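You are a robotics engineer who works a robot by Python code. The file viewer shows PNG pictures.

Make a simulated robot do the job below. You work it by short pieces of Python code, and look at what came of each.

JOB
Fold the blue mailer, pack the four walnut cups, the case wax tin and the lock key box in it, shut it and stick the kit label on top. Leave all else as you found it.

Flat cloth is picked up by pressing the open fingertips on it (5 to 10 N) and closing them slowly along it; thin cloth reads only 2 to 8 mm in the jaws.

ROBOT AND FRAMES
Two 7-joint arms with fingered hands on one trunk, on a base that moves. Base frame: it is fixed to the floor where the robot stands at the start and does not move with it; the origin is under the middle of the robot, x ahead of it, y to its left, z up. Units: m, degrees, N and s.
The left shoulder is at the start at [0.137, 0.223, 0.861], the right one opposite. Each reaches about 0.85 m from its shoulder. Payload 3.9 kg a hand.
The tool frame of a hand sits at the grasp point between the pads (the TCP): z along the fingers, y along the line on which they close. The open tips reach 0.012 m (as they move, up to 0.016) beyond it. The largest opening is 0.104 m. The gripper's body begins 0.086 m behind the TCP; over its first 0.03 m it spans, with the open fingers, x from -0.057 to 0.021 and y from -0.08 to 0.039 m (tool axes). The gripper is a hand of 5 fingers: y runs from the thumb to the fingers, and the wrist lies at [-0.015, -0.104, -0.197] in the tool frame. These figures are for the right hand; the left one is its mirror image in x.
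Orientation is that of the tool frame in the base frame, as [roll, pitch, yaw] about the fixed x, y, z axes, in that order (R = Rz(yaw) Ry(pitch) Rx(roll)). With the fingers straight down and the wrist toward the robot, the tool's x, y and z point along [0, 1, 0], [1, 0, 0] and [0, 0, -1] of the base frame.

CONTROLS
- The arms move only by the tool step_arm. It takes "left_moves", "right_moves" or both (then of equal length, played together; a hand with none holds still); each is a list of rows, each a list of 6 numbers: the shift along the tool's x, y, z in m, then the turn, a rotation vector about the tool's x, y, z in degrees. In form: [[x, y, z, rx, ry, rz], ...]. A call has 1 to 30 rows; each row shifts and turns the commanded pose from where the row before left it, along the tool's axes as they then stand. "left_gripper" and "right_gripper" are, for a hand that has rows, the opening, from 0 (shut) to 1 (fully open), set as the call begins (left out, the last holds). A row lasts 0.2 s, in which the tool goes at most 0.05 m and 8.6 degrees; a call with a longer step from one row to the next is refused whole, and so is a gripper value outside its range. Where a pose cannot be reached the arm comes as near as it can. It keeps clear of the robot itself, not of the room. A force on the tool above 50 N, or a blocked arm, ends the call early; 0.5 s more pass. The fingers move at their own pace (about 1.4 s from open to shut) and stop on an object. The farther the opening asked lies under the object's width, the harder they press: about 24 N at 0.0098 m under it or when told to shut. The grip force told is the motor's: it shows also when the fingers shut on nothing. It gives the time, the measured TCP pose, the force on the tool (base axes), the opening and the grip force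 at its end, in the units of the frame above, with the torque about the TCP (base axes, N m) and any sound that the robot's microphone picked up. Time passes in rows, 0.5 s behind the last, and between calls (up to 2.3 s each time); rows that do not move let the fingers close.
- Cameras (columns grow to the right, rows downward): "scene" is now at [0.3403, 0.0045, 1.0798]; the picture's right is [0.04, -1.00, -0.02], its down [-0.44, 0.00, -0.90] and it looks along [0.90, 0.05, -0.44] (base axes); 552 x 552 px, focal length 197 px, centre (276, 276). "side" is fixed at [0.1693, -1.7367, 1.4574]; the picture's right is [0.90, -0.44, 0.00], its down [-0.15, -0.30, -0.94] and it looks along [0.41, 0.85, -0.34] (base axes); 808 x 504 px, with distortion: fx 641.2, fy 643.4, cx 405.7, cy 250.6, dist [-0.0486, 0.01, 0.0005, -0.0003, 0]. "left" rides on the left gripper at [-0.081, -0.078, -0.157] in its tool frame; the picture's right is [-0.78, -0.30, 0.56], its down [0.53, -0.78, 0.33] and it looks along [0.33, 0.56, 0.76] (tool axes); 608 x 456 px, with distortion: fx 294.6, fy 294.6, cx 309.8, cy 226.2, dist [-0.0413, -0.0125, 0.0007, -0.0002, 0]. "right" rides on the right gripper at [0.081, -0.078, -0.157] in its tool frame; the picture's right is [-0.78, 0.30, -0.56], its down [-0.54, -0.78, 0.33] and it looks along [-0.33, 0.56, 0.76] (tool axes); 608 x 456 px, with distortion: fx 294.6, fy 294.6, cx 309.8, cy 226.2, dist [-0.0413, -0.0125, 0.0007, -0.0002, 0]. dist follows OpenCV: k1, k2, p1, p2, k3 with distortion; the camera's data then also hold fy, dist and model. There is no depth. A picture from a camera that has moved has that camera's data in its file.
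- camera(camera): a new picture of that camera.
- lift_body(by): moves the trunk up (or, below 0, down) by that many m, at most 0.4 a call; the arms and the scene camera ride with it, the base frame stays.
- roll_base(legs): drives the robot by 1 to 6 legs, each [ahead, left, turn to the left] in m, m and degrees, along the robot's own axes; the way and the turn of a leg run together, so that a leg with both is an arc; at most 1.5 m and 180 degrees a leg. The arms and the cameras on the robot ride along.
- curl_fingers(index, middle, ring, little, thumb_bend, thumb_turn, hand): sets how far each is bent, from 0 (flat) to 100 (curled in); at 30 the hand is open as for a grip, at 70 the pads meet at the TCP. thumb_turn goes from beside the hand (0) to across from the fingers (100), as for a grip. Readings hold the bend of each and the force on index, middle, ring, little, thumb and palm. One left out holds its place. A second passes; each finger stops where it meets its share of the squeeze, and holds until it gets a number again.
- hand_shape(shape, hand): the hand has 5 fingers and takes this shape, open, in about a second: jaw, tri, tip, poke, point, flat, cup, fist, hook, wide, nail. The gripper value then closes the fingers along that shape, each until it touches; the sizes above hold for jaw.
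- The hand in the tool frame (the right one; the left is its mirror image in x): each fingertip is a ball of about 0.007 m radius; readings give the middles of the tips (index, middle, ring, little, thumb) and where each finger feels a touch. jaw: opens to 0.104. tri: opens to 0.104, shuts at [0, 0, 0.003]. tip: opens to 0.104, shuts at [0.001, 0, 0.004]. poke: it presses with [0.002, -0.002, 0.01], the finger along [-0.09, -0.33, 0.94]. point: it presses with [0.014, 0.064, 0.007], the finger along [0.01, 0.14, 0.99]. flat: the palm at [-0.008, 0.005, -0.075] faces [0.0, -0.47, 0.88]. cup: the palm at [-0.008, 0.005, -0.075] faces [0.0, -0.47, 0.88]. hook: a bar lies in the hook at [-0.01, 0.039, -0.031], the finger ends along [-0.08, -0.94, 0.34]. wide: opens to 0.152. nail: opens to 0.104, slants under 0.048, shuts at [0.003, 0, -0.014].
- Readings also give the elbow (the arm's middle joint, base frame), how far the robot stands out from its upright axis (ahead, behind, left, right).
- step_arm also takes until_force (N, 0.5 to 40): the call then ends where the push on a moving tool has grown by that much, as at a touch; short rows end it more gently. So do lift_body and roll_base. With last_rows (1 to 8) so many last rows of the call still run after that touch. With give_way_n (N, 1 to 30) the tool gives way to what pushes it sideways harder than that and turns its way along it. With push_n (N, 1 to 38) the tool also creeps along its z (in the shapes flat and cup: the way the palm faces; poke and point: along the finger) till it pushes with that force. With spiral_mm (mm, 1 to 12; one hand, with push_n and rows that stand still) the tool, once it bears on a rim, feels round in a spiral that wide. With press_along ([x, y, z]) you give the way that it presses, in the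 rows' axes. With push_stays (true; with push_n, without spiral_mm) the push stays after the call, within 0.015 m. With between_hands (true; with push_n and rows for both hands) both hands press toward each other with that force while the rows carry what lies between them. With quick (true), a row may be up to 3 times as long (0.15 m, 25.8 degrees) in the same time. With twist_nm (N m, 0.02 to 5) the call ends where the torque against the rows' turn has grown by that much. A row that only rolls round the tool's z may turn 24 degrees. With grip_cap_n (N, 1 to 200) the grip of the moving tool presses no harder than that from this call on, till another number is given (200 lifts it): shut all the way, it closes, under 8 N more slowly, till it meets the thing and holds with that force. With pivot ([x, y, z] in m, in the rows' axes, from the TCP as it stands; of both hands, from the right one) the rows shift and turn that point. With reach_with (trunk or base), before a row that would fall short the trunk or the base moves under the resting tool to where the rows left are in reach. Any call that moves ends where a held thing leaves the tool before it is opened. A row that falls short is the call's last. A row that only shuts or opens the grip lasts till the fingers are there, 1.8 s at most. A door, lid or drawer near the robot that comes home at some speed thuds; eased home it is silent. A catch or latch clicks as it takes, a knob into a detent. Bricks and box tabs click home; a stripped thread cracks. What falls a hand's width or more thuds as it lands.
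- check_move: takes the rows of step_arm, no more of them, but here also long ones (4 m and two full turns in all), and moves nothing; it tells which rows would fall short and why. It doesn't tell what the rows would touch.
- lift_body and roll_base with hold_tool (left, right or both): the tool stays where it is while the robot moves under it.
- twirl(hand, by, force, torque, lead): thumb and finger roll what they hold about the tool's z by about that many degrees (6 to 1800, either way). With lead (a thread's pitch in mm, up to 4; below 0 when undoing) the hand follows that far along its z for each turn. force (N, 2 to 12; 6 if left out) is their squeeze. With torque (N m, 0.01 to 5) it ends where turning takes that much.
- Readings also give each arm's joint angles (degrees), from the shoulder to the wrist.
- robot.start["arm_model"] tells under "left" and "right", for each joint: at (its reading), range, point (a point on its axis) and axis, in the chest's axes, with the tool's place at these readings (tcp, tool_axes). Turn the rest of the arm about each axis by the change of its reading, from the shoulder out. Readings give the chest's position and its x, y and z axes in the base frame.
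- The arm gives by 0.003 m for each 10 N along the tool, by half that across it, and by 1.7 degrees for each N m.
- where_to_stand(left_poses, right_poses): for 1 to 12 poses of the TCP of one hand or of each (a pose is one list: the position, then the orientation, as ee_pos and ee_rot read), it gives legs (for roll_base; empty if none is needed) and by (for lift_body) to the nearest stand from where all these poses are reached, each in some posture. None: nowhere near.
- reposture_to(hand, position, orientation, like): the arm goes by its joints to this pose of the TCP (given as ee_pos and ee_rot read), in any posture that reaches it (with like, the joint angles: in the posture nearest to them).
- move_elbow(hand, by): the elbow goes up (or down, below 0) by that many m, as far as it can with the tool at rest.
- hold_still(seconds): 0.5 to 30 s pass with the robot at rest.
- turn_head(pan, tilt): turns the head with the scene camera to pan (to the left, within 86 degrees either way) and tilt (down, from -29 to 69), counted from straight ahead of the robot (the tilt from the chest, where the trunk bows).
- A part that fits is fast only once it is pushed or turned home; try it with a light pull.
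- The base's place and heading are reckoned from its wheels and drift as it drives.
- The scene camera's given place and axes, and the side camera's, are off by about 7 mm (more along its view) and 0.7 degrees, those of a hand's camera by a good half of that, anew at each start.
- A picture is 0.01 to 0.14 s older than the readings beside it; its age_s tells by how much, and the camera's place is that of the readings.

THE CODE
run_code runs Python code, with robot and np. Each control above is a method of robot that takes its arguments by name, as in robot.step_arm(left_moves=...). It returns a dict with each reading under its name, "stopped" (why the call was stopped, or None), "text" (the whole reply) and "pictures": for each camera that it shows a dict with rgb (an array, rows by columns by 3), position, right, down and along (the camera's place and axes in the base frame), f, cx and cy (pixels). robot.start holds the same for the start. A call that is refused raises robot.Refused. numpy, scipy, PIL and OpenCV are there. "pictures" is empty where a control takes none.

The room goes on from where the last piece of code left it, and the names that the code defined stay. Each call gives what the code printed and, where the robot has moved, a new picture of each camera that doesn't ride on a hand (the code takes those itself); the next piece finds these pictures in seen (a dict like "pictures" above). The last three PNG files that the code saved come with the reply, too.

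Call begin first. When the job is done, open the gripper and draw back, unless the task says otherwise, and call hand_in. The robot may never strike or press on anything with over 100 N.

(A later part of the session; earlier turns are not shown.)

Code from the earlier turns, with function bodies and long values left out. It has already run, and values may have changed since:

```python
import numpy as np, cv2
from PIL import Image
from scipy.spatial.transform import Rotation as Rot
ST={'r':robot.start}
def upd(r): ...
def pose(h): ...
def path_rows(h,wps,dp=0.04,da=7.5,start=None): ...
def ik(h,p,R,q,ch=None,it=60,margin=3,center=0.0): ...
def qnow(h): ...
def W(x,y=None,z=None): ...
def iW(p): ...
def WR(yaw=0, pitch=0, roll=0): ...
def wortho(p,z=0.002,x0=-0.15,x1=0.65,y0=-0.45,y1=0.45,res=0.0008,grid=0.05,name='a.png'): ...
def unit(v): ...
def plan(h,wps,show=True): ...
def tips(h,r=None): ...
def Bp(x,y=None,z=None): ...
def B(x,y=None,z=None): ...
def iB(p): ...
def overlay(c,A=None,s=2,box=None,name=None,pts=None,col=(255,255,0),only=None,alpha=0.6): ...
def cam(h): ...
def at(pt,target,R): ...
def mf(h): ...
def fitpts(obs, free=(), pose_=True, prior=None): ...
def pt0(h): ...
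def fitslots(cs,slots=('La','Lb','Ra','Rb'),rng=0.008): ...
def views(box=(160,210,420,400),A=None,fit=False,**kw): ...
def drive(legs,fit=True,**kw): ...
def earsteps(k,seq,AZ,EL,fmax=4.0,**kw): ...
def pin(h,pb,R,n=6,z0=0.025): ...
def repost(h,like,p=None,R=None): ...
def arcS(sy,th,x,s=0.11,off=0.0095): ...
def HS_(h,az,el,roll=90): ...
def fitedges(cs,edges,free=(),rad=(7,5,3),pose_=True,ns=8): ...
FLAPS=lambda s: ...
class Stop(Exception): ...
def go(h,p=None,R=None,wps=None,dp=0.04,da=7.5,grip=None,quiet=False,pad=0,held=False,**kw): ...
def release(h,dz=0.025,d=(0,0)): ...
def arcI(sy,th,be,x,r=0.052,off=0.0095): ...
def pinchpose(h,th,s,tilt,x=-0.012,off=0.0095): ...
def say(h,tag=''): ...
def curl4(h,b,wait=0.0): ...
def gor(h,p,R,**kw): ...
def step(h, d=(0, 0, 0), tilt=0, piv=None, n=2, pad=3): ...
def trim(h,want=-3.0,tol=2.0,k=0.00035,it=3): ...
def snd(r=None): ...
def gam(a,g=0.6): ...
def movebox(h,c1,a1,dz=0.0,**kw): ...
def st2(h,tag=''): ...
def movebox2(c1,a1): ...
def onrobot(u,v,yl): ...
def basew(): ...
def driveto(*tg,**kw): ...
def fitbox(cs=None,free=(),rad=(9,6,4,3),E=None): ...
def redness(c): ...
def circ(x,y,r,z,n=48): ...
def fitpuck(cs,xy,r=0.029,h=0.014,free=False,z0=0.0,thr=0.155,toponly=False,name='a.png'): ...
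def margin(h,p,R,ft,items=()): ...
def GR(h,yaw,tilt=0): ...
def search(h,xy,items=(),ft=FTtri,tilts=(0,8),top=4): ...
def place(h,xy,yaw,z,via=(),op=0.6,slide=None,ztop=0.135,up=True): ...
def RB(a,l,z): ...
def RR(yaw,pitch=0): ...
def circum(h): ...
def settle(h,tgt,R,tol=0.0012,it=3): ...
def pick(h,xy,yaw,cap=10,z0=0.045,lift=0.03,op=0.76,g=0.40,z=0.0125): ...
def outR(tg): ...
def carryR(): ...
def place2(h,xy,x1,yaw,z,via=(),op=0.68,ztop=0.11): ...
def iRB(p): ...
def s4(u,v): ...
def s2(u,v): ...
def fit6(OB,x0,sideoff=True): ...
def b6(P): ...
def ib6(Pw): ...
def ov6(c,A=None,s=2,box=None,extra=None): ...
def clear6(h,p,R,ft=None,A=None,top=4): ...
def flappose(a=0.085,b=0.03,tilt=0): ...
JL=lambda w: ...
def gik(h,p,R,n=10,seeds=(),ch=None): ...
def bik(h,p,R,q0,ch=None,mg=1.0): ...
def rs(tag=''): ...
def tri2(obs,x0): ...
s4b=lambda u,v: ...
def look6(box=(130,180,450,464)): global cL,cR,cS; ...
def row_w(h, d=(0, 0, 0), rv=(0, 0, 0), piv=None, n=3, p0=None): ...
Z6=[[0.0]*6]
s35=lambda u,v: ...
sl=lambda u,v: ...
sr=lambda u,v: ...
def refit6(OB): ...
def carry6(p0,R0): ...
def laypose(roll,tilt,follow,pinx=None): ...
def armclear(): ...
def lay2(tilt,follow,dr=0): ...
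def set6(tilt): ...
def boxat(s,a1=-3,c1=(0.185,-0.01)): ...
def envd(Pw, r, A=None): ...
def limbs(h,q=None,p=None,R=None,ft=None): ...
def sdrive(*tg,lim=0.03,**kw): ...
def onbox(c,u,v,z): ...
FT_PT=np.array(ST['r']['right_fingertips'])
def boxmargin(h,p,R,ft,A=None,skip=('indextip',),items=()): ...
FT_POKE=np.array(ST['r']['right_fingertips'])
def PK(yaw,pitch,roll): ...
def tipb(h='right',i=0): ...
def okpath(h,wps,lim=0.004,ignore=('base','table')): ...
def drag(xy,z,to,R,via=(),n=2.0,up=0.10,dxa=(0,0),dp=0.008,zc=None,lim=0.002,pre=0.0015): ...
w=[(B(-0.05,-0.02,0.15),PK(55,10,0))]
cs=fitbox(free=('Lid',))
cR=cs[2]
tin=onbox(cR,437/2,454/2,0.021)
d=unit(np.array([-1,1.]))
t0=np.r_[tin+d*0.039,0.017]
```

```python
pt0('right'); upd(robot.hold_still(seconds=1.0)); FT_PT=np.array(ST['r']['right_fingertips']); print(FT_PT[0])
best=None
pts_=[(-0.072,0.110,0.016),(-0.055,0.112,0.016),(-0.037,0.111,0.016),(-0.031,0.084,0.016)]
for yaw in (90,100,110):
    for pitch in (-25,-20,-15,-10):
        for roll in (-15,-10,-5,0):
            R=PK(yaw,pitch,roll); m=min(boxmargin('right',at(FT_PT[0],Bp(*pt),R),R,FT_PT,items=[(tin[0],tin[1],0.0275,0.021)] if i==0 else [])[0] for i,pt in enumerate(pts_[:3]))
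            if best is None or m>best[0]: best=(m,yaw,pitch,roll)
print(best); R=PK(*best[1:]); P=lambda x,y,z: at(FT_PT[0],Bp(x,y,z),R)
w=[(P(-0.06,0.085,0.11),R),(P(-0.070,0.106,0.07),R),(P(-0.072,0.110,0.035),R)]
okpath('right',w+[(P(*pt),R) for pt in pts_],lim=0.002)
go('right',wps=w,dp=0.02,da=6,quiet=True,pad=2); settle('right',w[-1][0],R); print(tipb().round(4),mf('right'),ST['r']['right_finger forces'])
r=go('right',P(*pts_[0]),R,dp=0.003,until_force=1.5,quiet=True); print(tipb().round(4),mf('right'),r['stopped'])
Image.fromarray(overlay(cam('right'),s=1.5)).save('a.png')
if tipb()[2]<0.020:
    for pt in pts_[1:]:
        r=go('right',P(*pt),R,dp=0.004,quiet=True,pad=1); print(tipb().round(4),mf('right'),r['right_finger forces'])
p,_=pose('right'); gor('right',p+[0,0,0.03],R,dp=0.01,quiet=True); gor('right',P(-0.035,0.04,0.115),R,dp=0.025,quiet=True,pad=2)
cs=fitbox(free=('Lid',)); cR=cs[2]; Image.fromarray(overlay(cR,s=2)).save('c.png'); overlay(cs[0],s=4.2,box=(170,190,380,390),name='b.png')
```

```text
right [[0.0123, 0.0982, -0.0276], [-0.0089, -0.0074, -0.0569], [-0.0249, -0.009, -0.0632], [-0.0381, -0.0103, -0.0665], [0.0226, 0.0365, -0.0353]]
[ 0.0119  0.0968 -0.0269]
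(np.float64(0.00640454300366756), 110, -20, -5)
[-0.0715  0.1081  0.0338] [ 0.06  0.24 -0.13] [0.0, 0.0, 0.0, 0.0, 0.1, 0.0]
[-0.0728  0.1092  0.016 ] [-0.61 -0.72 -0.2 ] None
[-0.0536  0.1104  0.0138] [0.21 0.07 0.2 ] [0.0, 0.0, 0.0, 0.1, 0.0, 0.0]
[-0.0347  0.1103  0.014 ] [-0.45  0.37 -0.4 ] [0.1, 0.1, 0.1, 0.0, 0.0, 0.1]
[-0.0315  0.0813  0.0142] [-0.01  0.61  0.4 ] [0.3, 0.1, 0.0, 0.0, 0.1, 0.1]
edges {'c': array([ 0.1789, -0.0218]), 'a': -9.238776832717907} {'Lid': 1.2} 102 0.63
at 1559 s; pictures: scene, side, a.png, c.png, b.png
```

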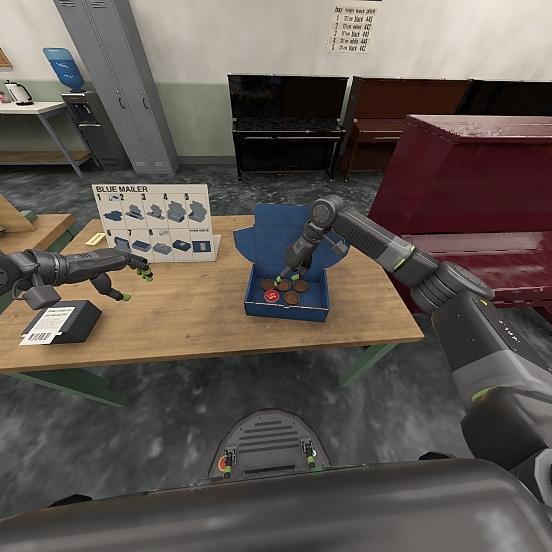

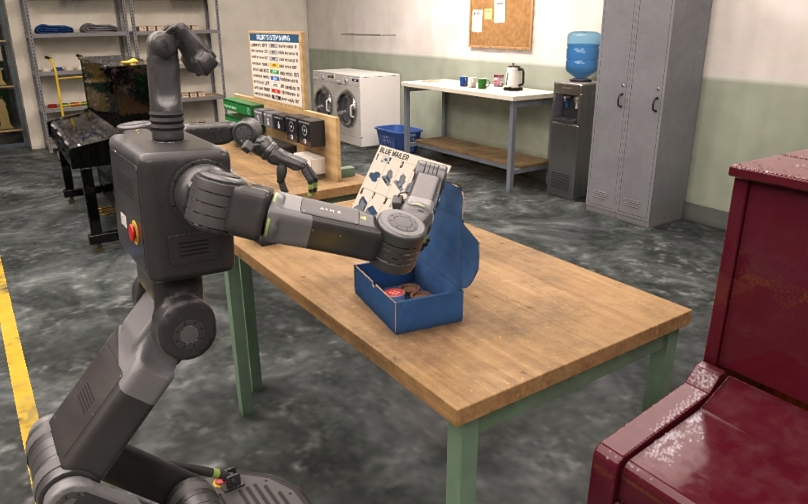

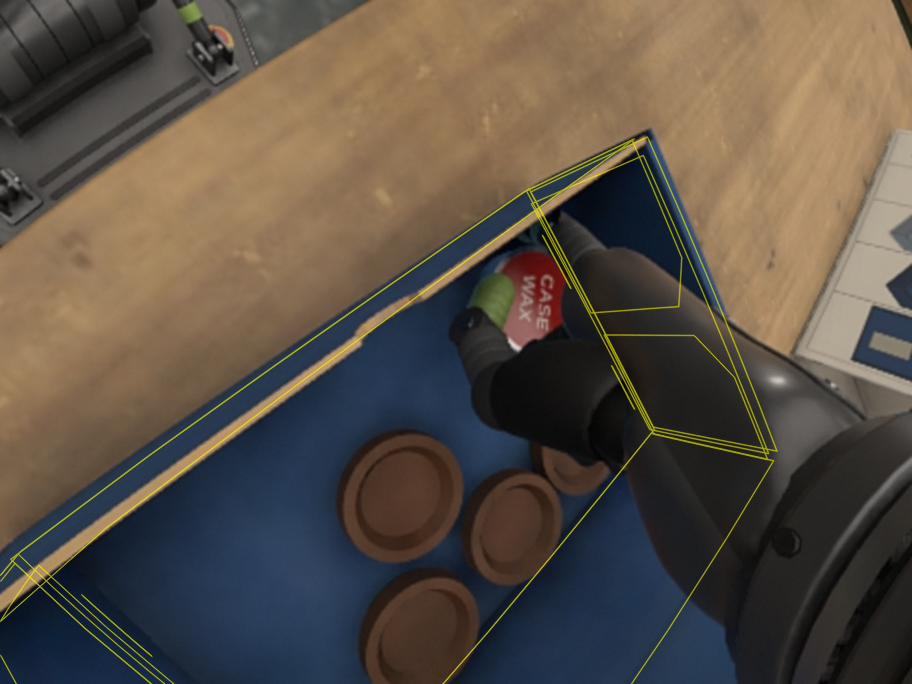

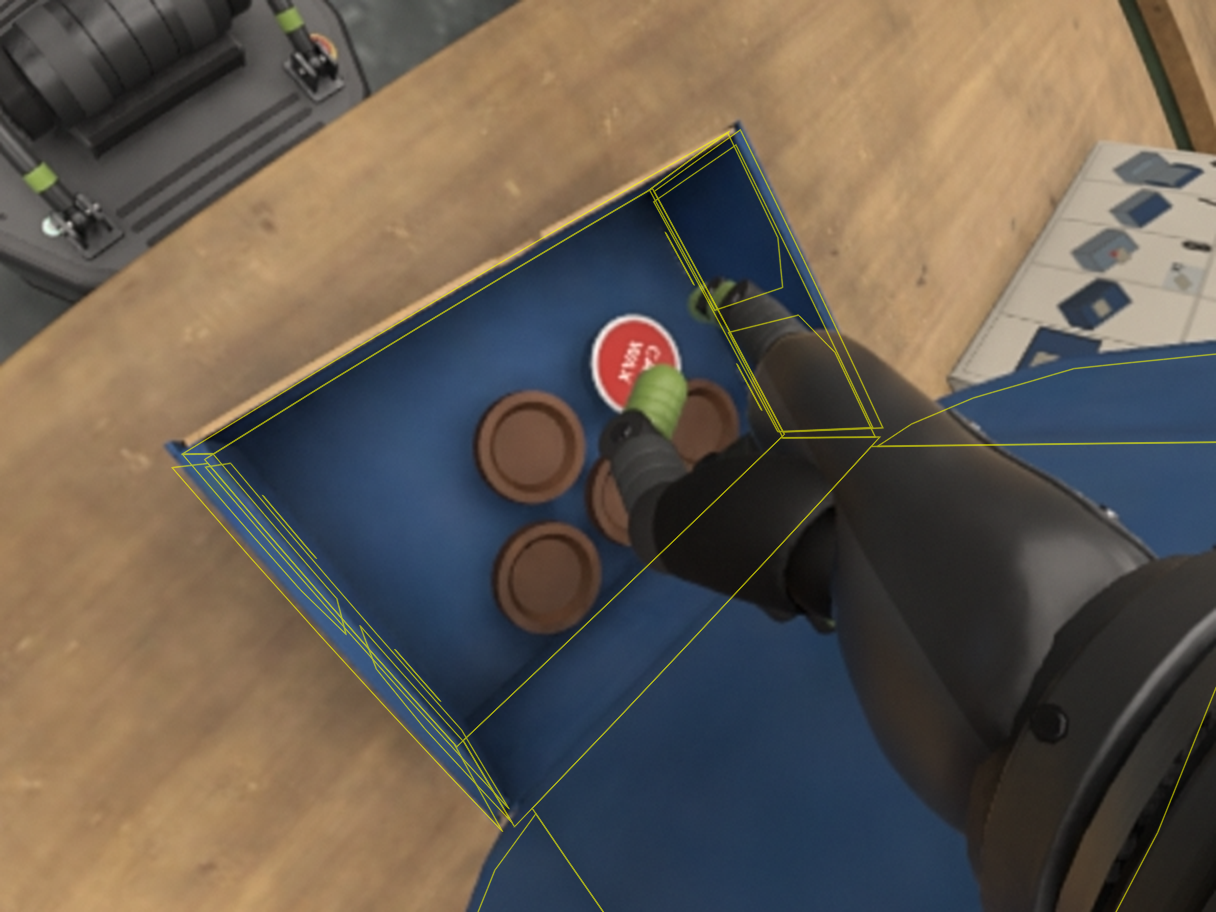

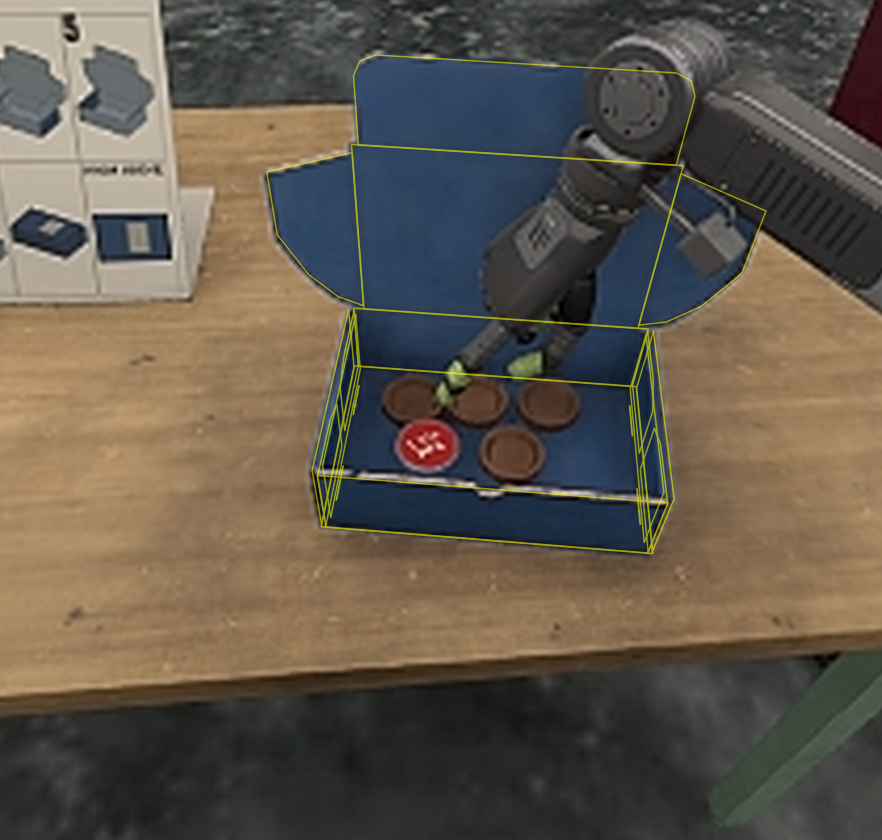

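```python
w=[(B(-0.10,-0.05,0.19),PK(70,-5,0)),(RB(0.40,-0.30,0.17),RR(25,0))]; okpath('right',w,lim=0.015); plan('right',w)
go('right',wps=w,dp=0.03,quiet=True); upd(robot.hand_shape(shape='jaw',hand='right')); upd(robot.step_arm(right_moves=Z6*3,right_gripper=0.3))
print(qnow('right'))
upd(robot.move_elbow(hand='left',by=-0.08)); print(qnow('left'),snd()[:-1])
upd(robot.hand_shape(shape='tri',hand='left'))
sdrive((-0.40,0.07,0),(-0.40,0.58,-20))
upd(robot.turn_head(pan=35,tilt=40)); c=cam('scene')
wortho(c,z=0.014,x0=-0.1,x1=0.8,y0=0.3,y1=1.2,res=0.0009,grid=0.05,name='a.png'); print(iW(pose('left')[0]),iW(pose('right')[0]))
```

```text
q [ 67.  47. -55. 117.  80. -79.   2.] err 0.000 elbow [-0.103 -0.382  0.289] wrist [ 0.043 -0.138  0.396]
 q [ 50.  83. -47. 127.  75. -57.  20.] err 0.000 elbow [-0.271 -0.475  0.355] wrist [-0.031 -0.291  0.367]
[ 49.5  83.9 -47.3 126.7  74.8 -56.7  19.5]
[ 22.2  74.   -7.1 122.7  83.5 -62.    0.3] []
drive clearance [('right-box', 0.091), ('left-disp', 0.123), ('right-table', 0.157)]
base [ -0.402   0.571 -19.4  ] None ['stops so far: 1, the hardest at 54 N']
[0.0944 0.7132 0.2207] [-0.1265  0.1508  0.1693]
at 1577 s; pictures: scene, side, a.png
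```

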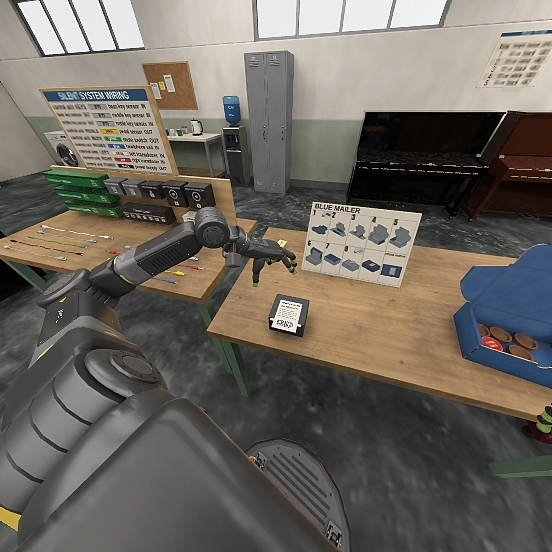

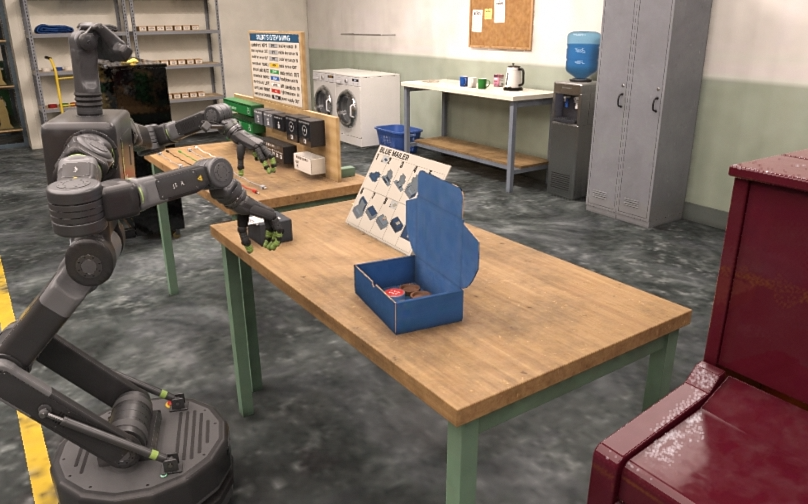

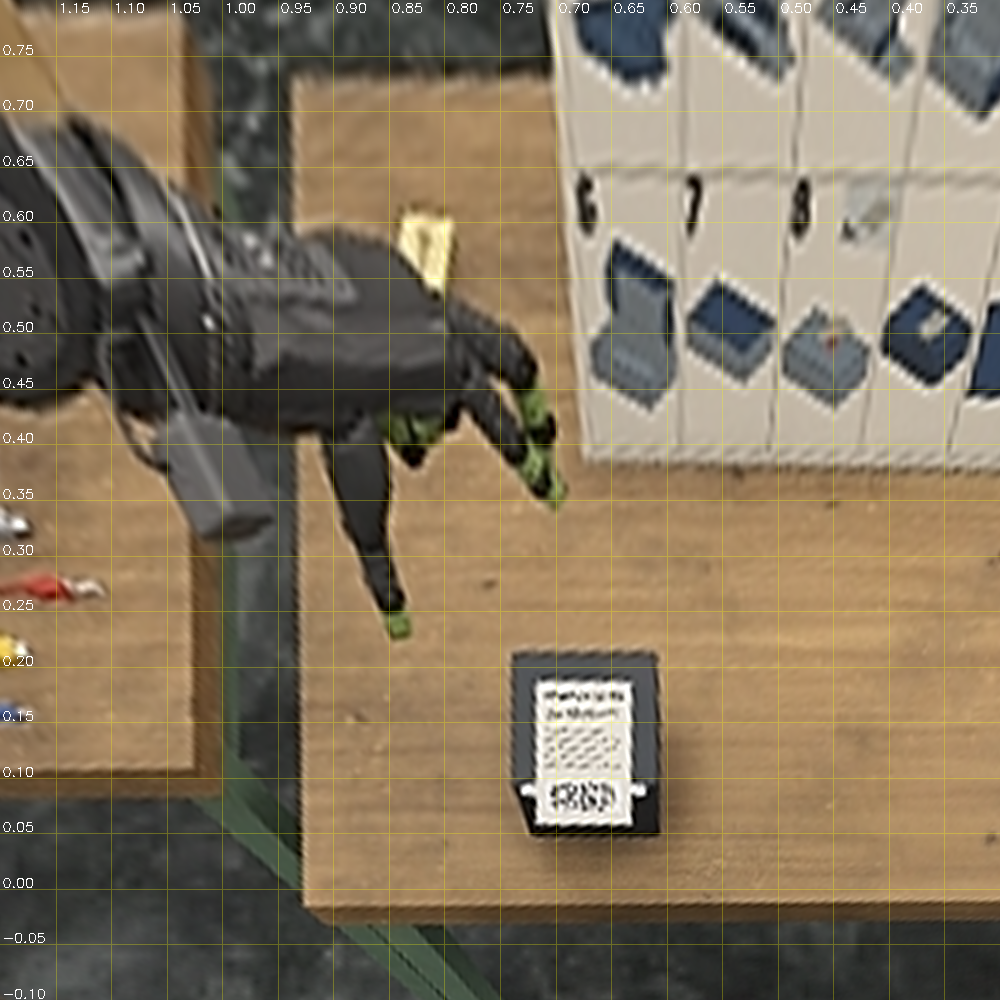

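```python
def envpath(h,wps,lim=0.015,ignore=()):
    q=qnow(h); p,R=pose(h); worst={}
    for w_ in wps:
        p1,R1=w_; n=max(2,int(np.linalg.norm(p1-p)/0.03)+int(np.degrees(Rot.from_matrix(R.T@R1).magnitude())/12)); rv=Rot.from_matrix(R.T@R1).as_rotvec()
        for i in range(1,n+1):
            pp=p+(p1-p)*i/n; RR_=R@Rot.from_rotvec(rv*i/n).as_matrix(); q,_,_=ik(h,pp,RR_,q,it=20)
            for k,v in envd(*limbs(h,q,pp,RR_)).items(): worst[k]=min(worst.get(k,9),v)
        p,R=p1,R1
    w=[(k,round(float(v),3)) for k,v in sorted(worst.items(),key=lambda t:t[1]) if k not in ignore][:3]; print('clearance',w,q.round())
    t=robot.check_move(**{h+'_moves':path_rows(h,wps,0.15,25)})['text'].split('\n')[0]
    if 'every' not in t: raise Stop(t)
    if w[0][1]<lim: raise Stop('too close')
w=[(W(0.16,0.84,0.17),WR(-12,5))]; envpath('left',w); go('left',wps=w,quiet=True)
sdrive((-0.15,0.58,-20))
w=[(W(0.50,0.845,0.10),WR(-12,0))]; envpath('left',w); go('left',wps=w,dp=0.025,quiet=True,pad=2); print(qnow('left'),basew())
cL=cam('left'); Image.fromarray(cL['rgb']).resize((1216,912),Image.LANCZOS).save('b.png')
wortho(cL,z=0.014,x0=0.45,x1=0.70,y0=0.68,y1=0.93,res=0.00025,grid=0.02,name='a.png')
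```

```text
clearance [('disp', 0.108), ('table', 0.155), ('table2', 0.213)] [  1.  81.   4. 116.  58. -61.  37.]
drive clearance [('right-box', 0.083), ('left-disp', 0.121), ('left-card', 0.126)]
base [ -0.152   0.58  -20.   ] None ['stops so far: 1, the hardest at 54 N']
clearance [('table', 0.089), ('card', 0.116), ('table2', 0.151)] [ 33.  60. -22.  90.  52. -66.  19.]
[ 32.5  60.4 -20.3  90.1  52.3 -66.5  19.5] [ -0.1521   0.58   -20.    ]
at 1587 s; pictures: scene, side, b.png, a.png
```

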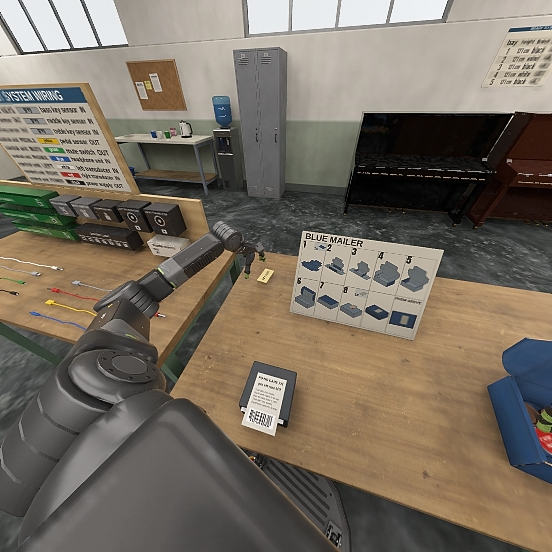

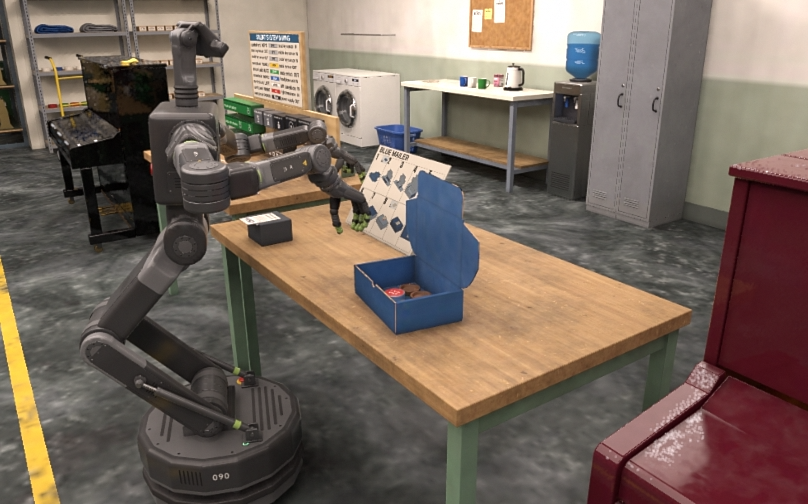

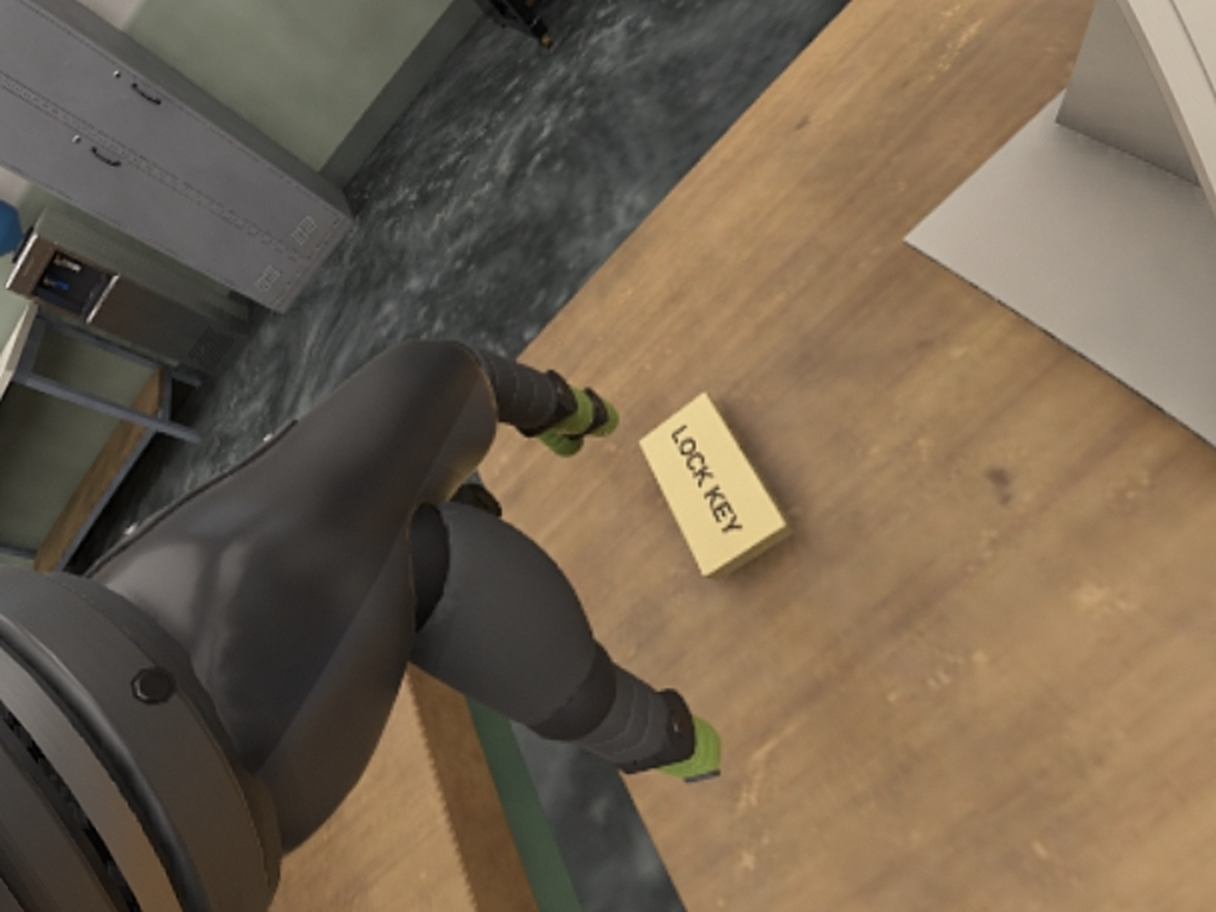

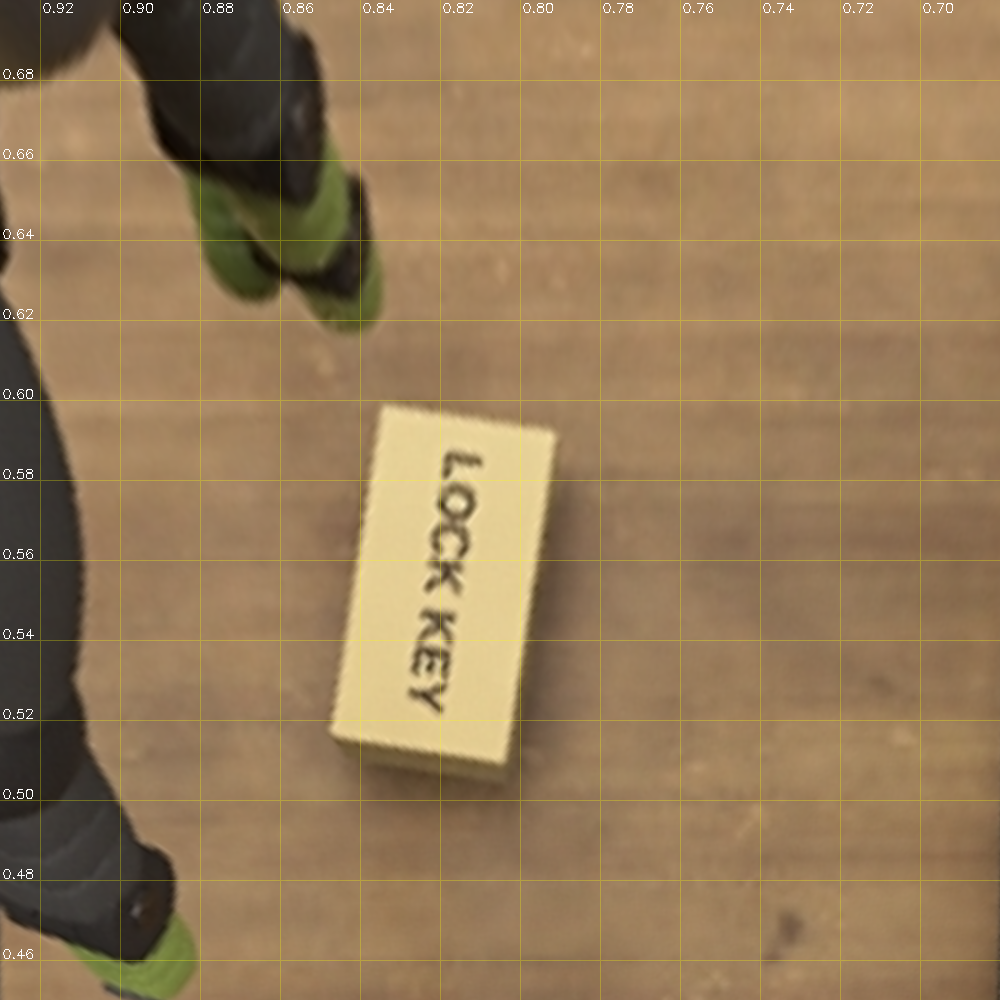

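```python
KY=(0.5545,0.819); KA=-8.8
R=GR('left',KA); w=[(W(KY[0],KY[1],0.07),R),(W(KY[0],KY[1],0.035),R)]; envpath('left',w,ignore=('table',))
go('left',wps=w,dp=0.02,quiet=True,pad=3); settle('left',w[-1][0],R); print(iW(pose('left')[0]),tips('left').round(4))
cL=cam('left'); Image.fromarray(cL['rgb']).resize((1216,912),Image.LANCZOS).save('b.png')
wortho(cL,z=0.013,x0=0.47,x1=0.65,y0=0.73,y1=0.91,res=0.0002,grid=0.02,name='a.png')
```

```text
clearance [('card', 0.041), ('table2', 0.133), ('disp', 0.191)] [ 41.  47. -27.  71.  43. -60.  16.]
[0.554  0.8193 0.0359] [[0.6089 0.803  0.033 ]
 [0.614  0.8196 0.0322]
 [0.5508 0.8452 0.0913]
 [0.5507 0.8564 0.0975]
 [0.4955 0.8287 0.0347]]
at 1593 s; pictures: scene, side, b.png, a.png
```

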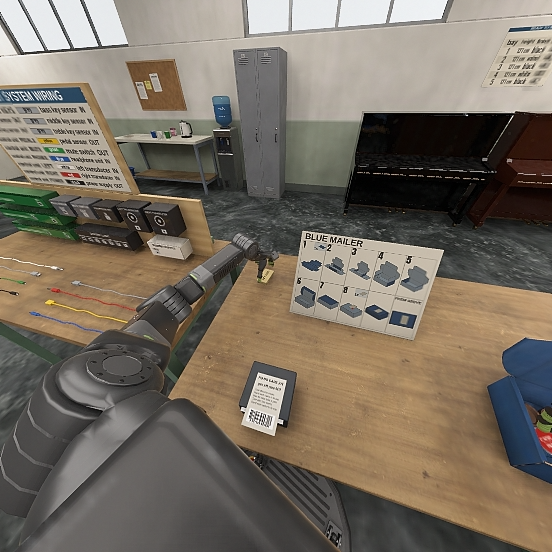

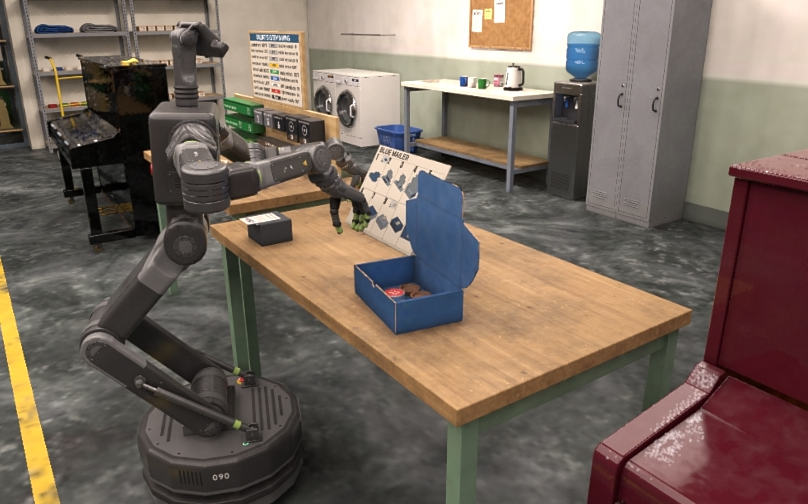

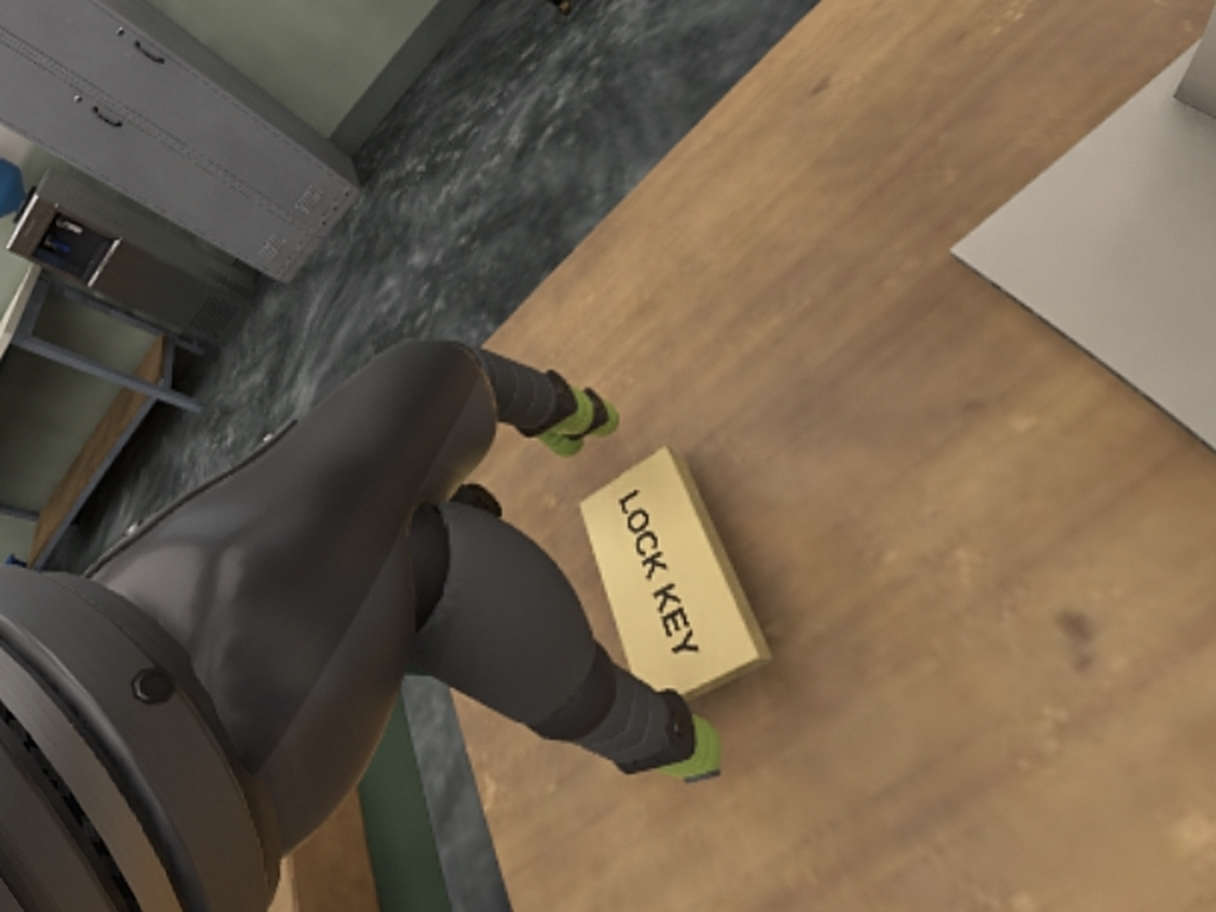

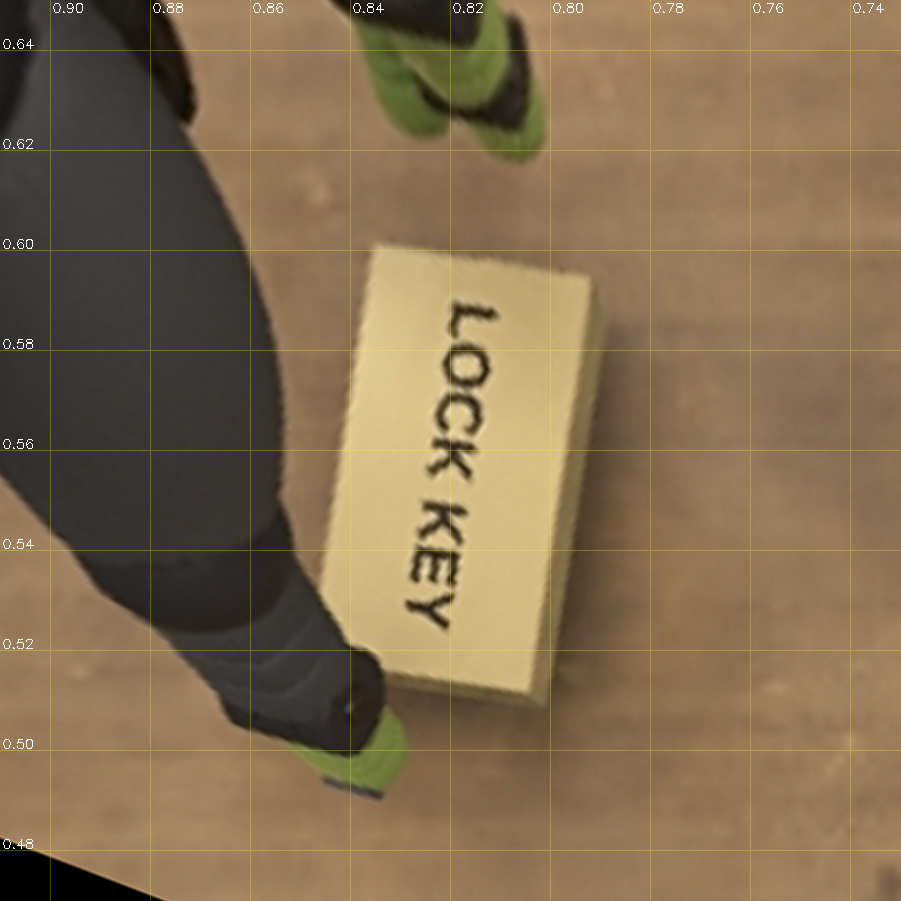

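```python
zk=pick('left',(0.5558,0.8198),KA,cap=15,z0=0.032,lift=0.03,op=1.0,g=0.62); print(zk,ST['r'].get('left_touch'))
cL=cam('left'); Image.fromarray(cL['rgb']).resize((1216,912),Image.LANCZOS).save('b.png')
```

```text
near [0.5566 0.8207 0.0191]
 touch [0.5567 0.8182 0.011 ] True [-0.68 -0.5   0.6 ] [0.0, 0.6, 0.0, 0.1, 0.0, 0.0] [0.0081 0.0073 0.0098]
 grip 0.0808 [7.3, 8.0, 0.0, 0.0, 13.6, 0.0] [0.22 0.16 1.31] [0.0066 0.009  0.0084] (array([-0.0019,  0.0033]), 0.0475)
 lifted 0.0805 [7.1, 6.9, 0.0, 0.0, 13.9, 0.0] [-0.08  0.08 -0.19] ['stops so far: 1, the hardest at 54 N'] (array([-0.0019,  0.0033]), 0.0475)
 held 0.0799 [7.6, 6.7, 0.0, 0.0, 14.3, 0.1] (array([0.0011, 0.0022]), 0.0475)
0.011600000000000055 [[-0.0074, 0.0448, 0.0014], [0.0088, 0.0451, 0.0043], None, None, [0.0007, -0.0402, 0.0032]]
at 1608 s; pictures: scene, side, b.png
```

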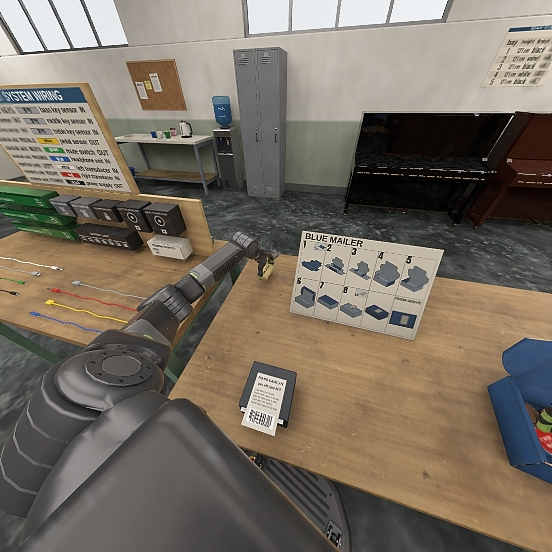

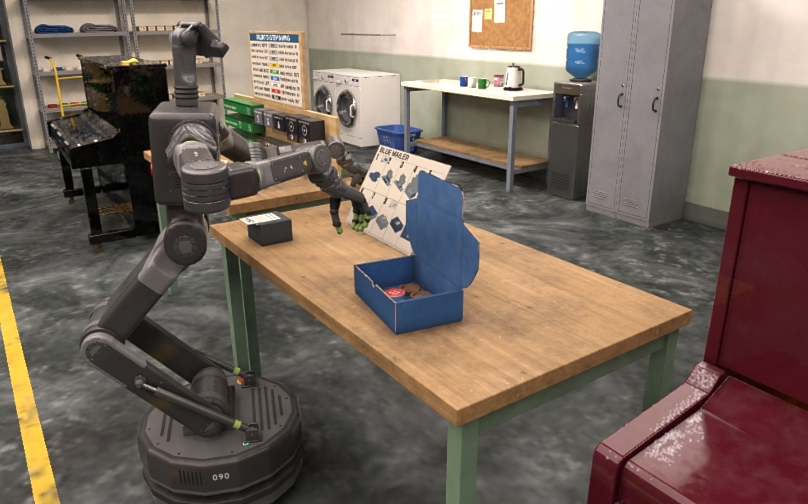

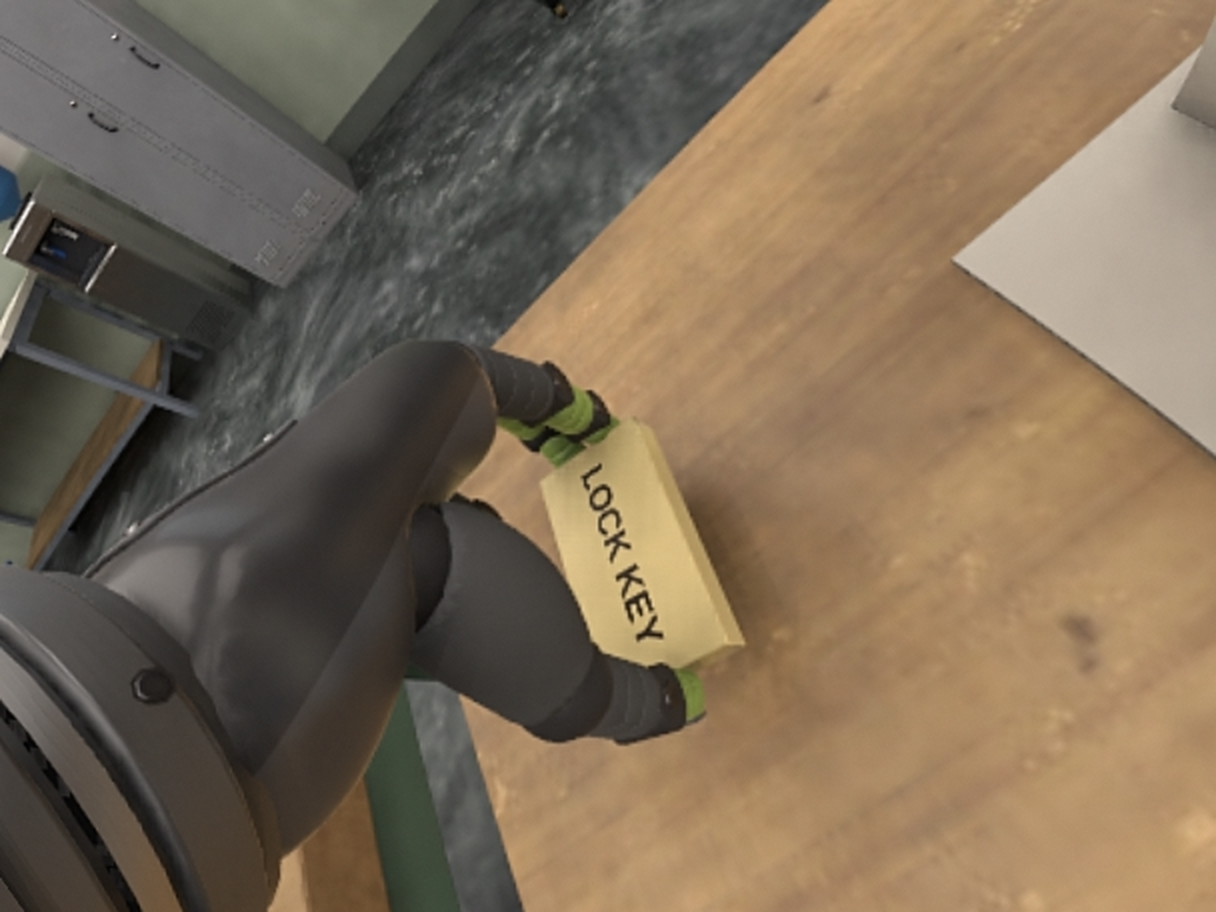

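```python
w=[(W(0.55,0.83,0.09),GR('left',-12)),(W(0.38,0.82,0.15),GR('left',-45))]; envpath('left',w)
go('left',wps=w,dp=0.02,da=4,quiet=True); print(ST['r']['left_grip_width'],ST['r']['left_finger forces'],qnow('left'))
sdrive((-0.31,0.58,-20),(-0.31,0.30,-9),(-0.31,0.03,-9))
print(ST['r']['left_grip_width'],ST['r']['left_finger forces'],iW(pose('left')[0]),iW(pose('right')[0]))
upd(robot.turn_head(pan=3,tilt=45))
cs=fitbox(free=('Lid',)); cs=views(box=(170,190,380,390))
```

```text
clearance [('table', 0.053), ('card', 0.057), ('table2', 0.139)] [  4.  82.  -1. 110.  87. -56.  -6.]
0.0787 [7.8, 6.1, 0.1, 0.0, 13.9, 0.1] [  1.3  82.    1.  110.7  85.5 -56.   -5.3]
drive clearance [('left-disp', 0.057), ('right-box', 0.081), ('left-card', 0.094)]
base [-0.303  0.038 -9.   ] None ['stops so far: 1, the hardest at 54 N']
0.0801 [7.6, 6.3, 0.0, 0.0, 13.9, 0.1] [0.1708 0.3738 0.1504] [ 0.0361 -0.3237  0.1695]
edges {'c': array([ 0.1808, -0.0212]), 'a': -9.292194066409769} {'Lid': 0.9} 131 0.73
at 1620 s; pictures: scene, side, a.png, b.png
```

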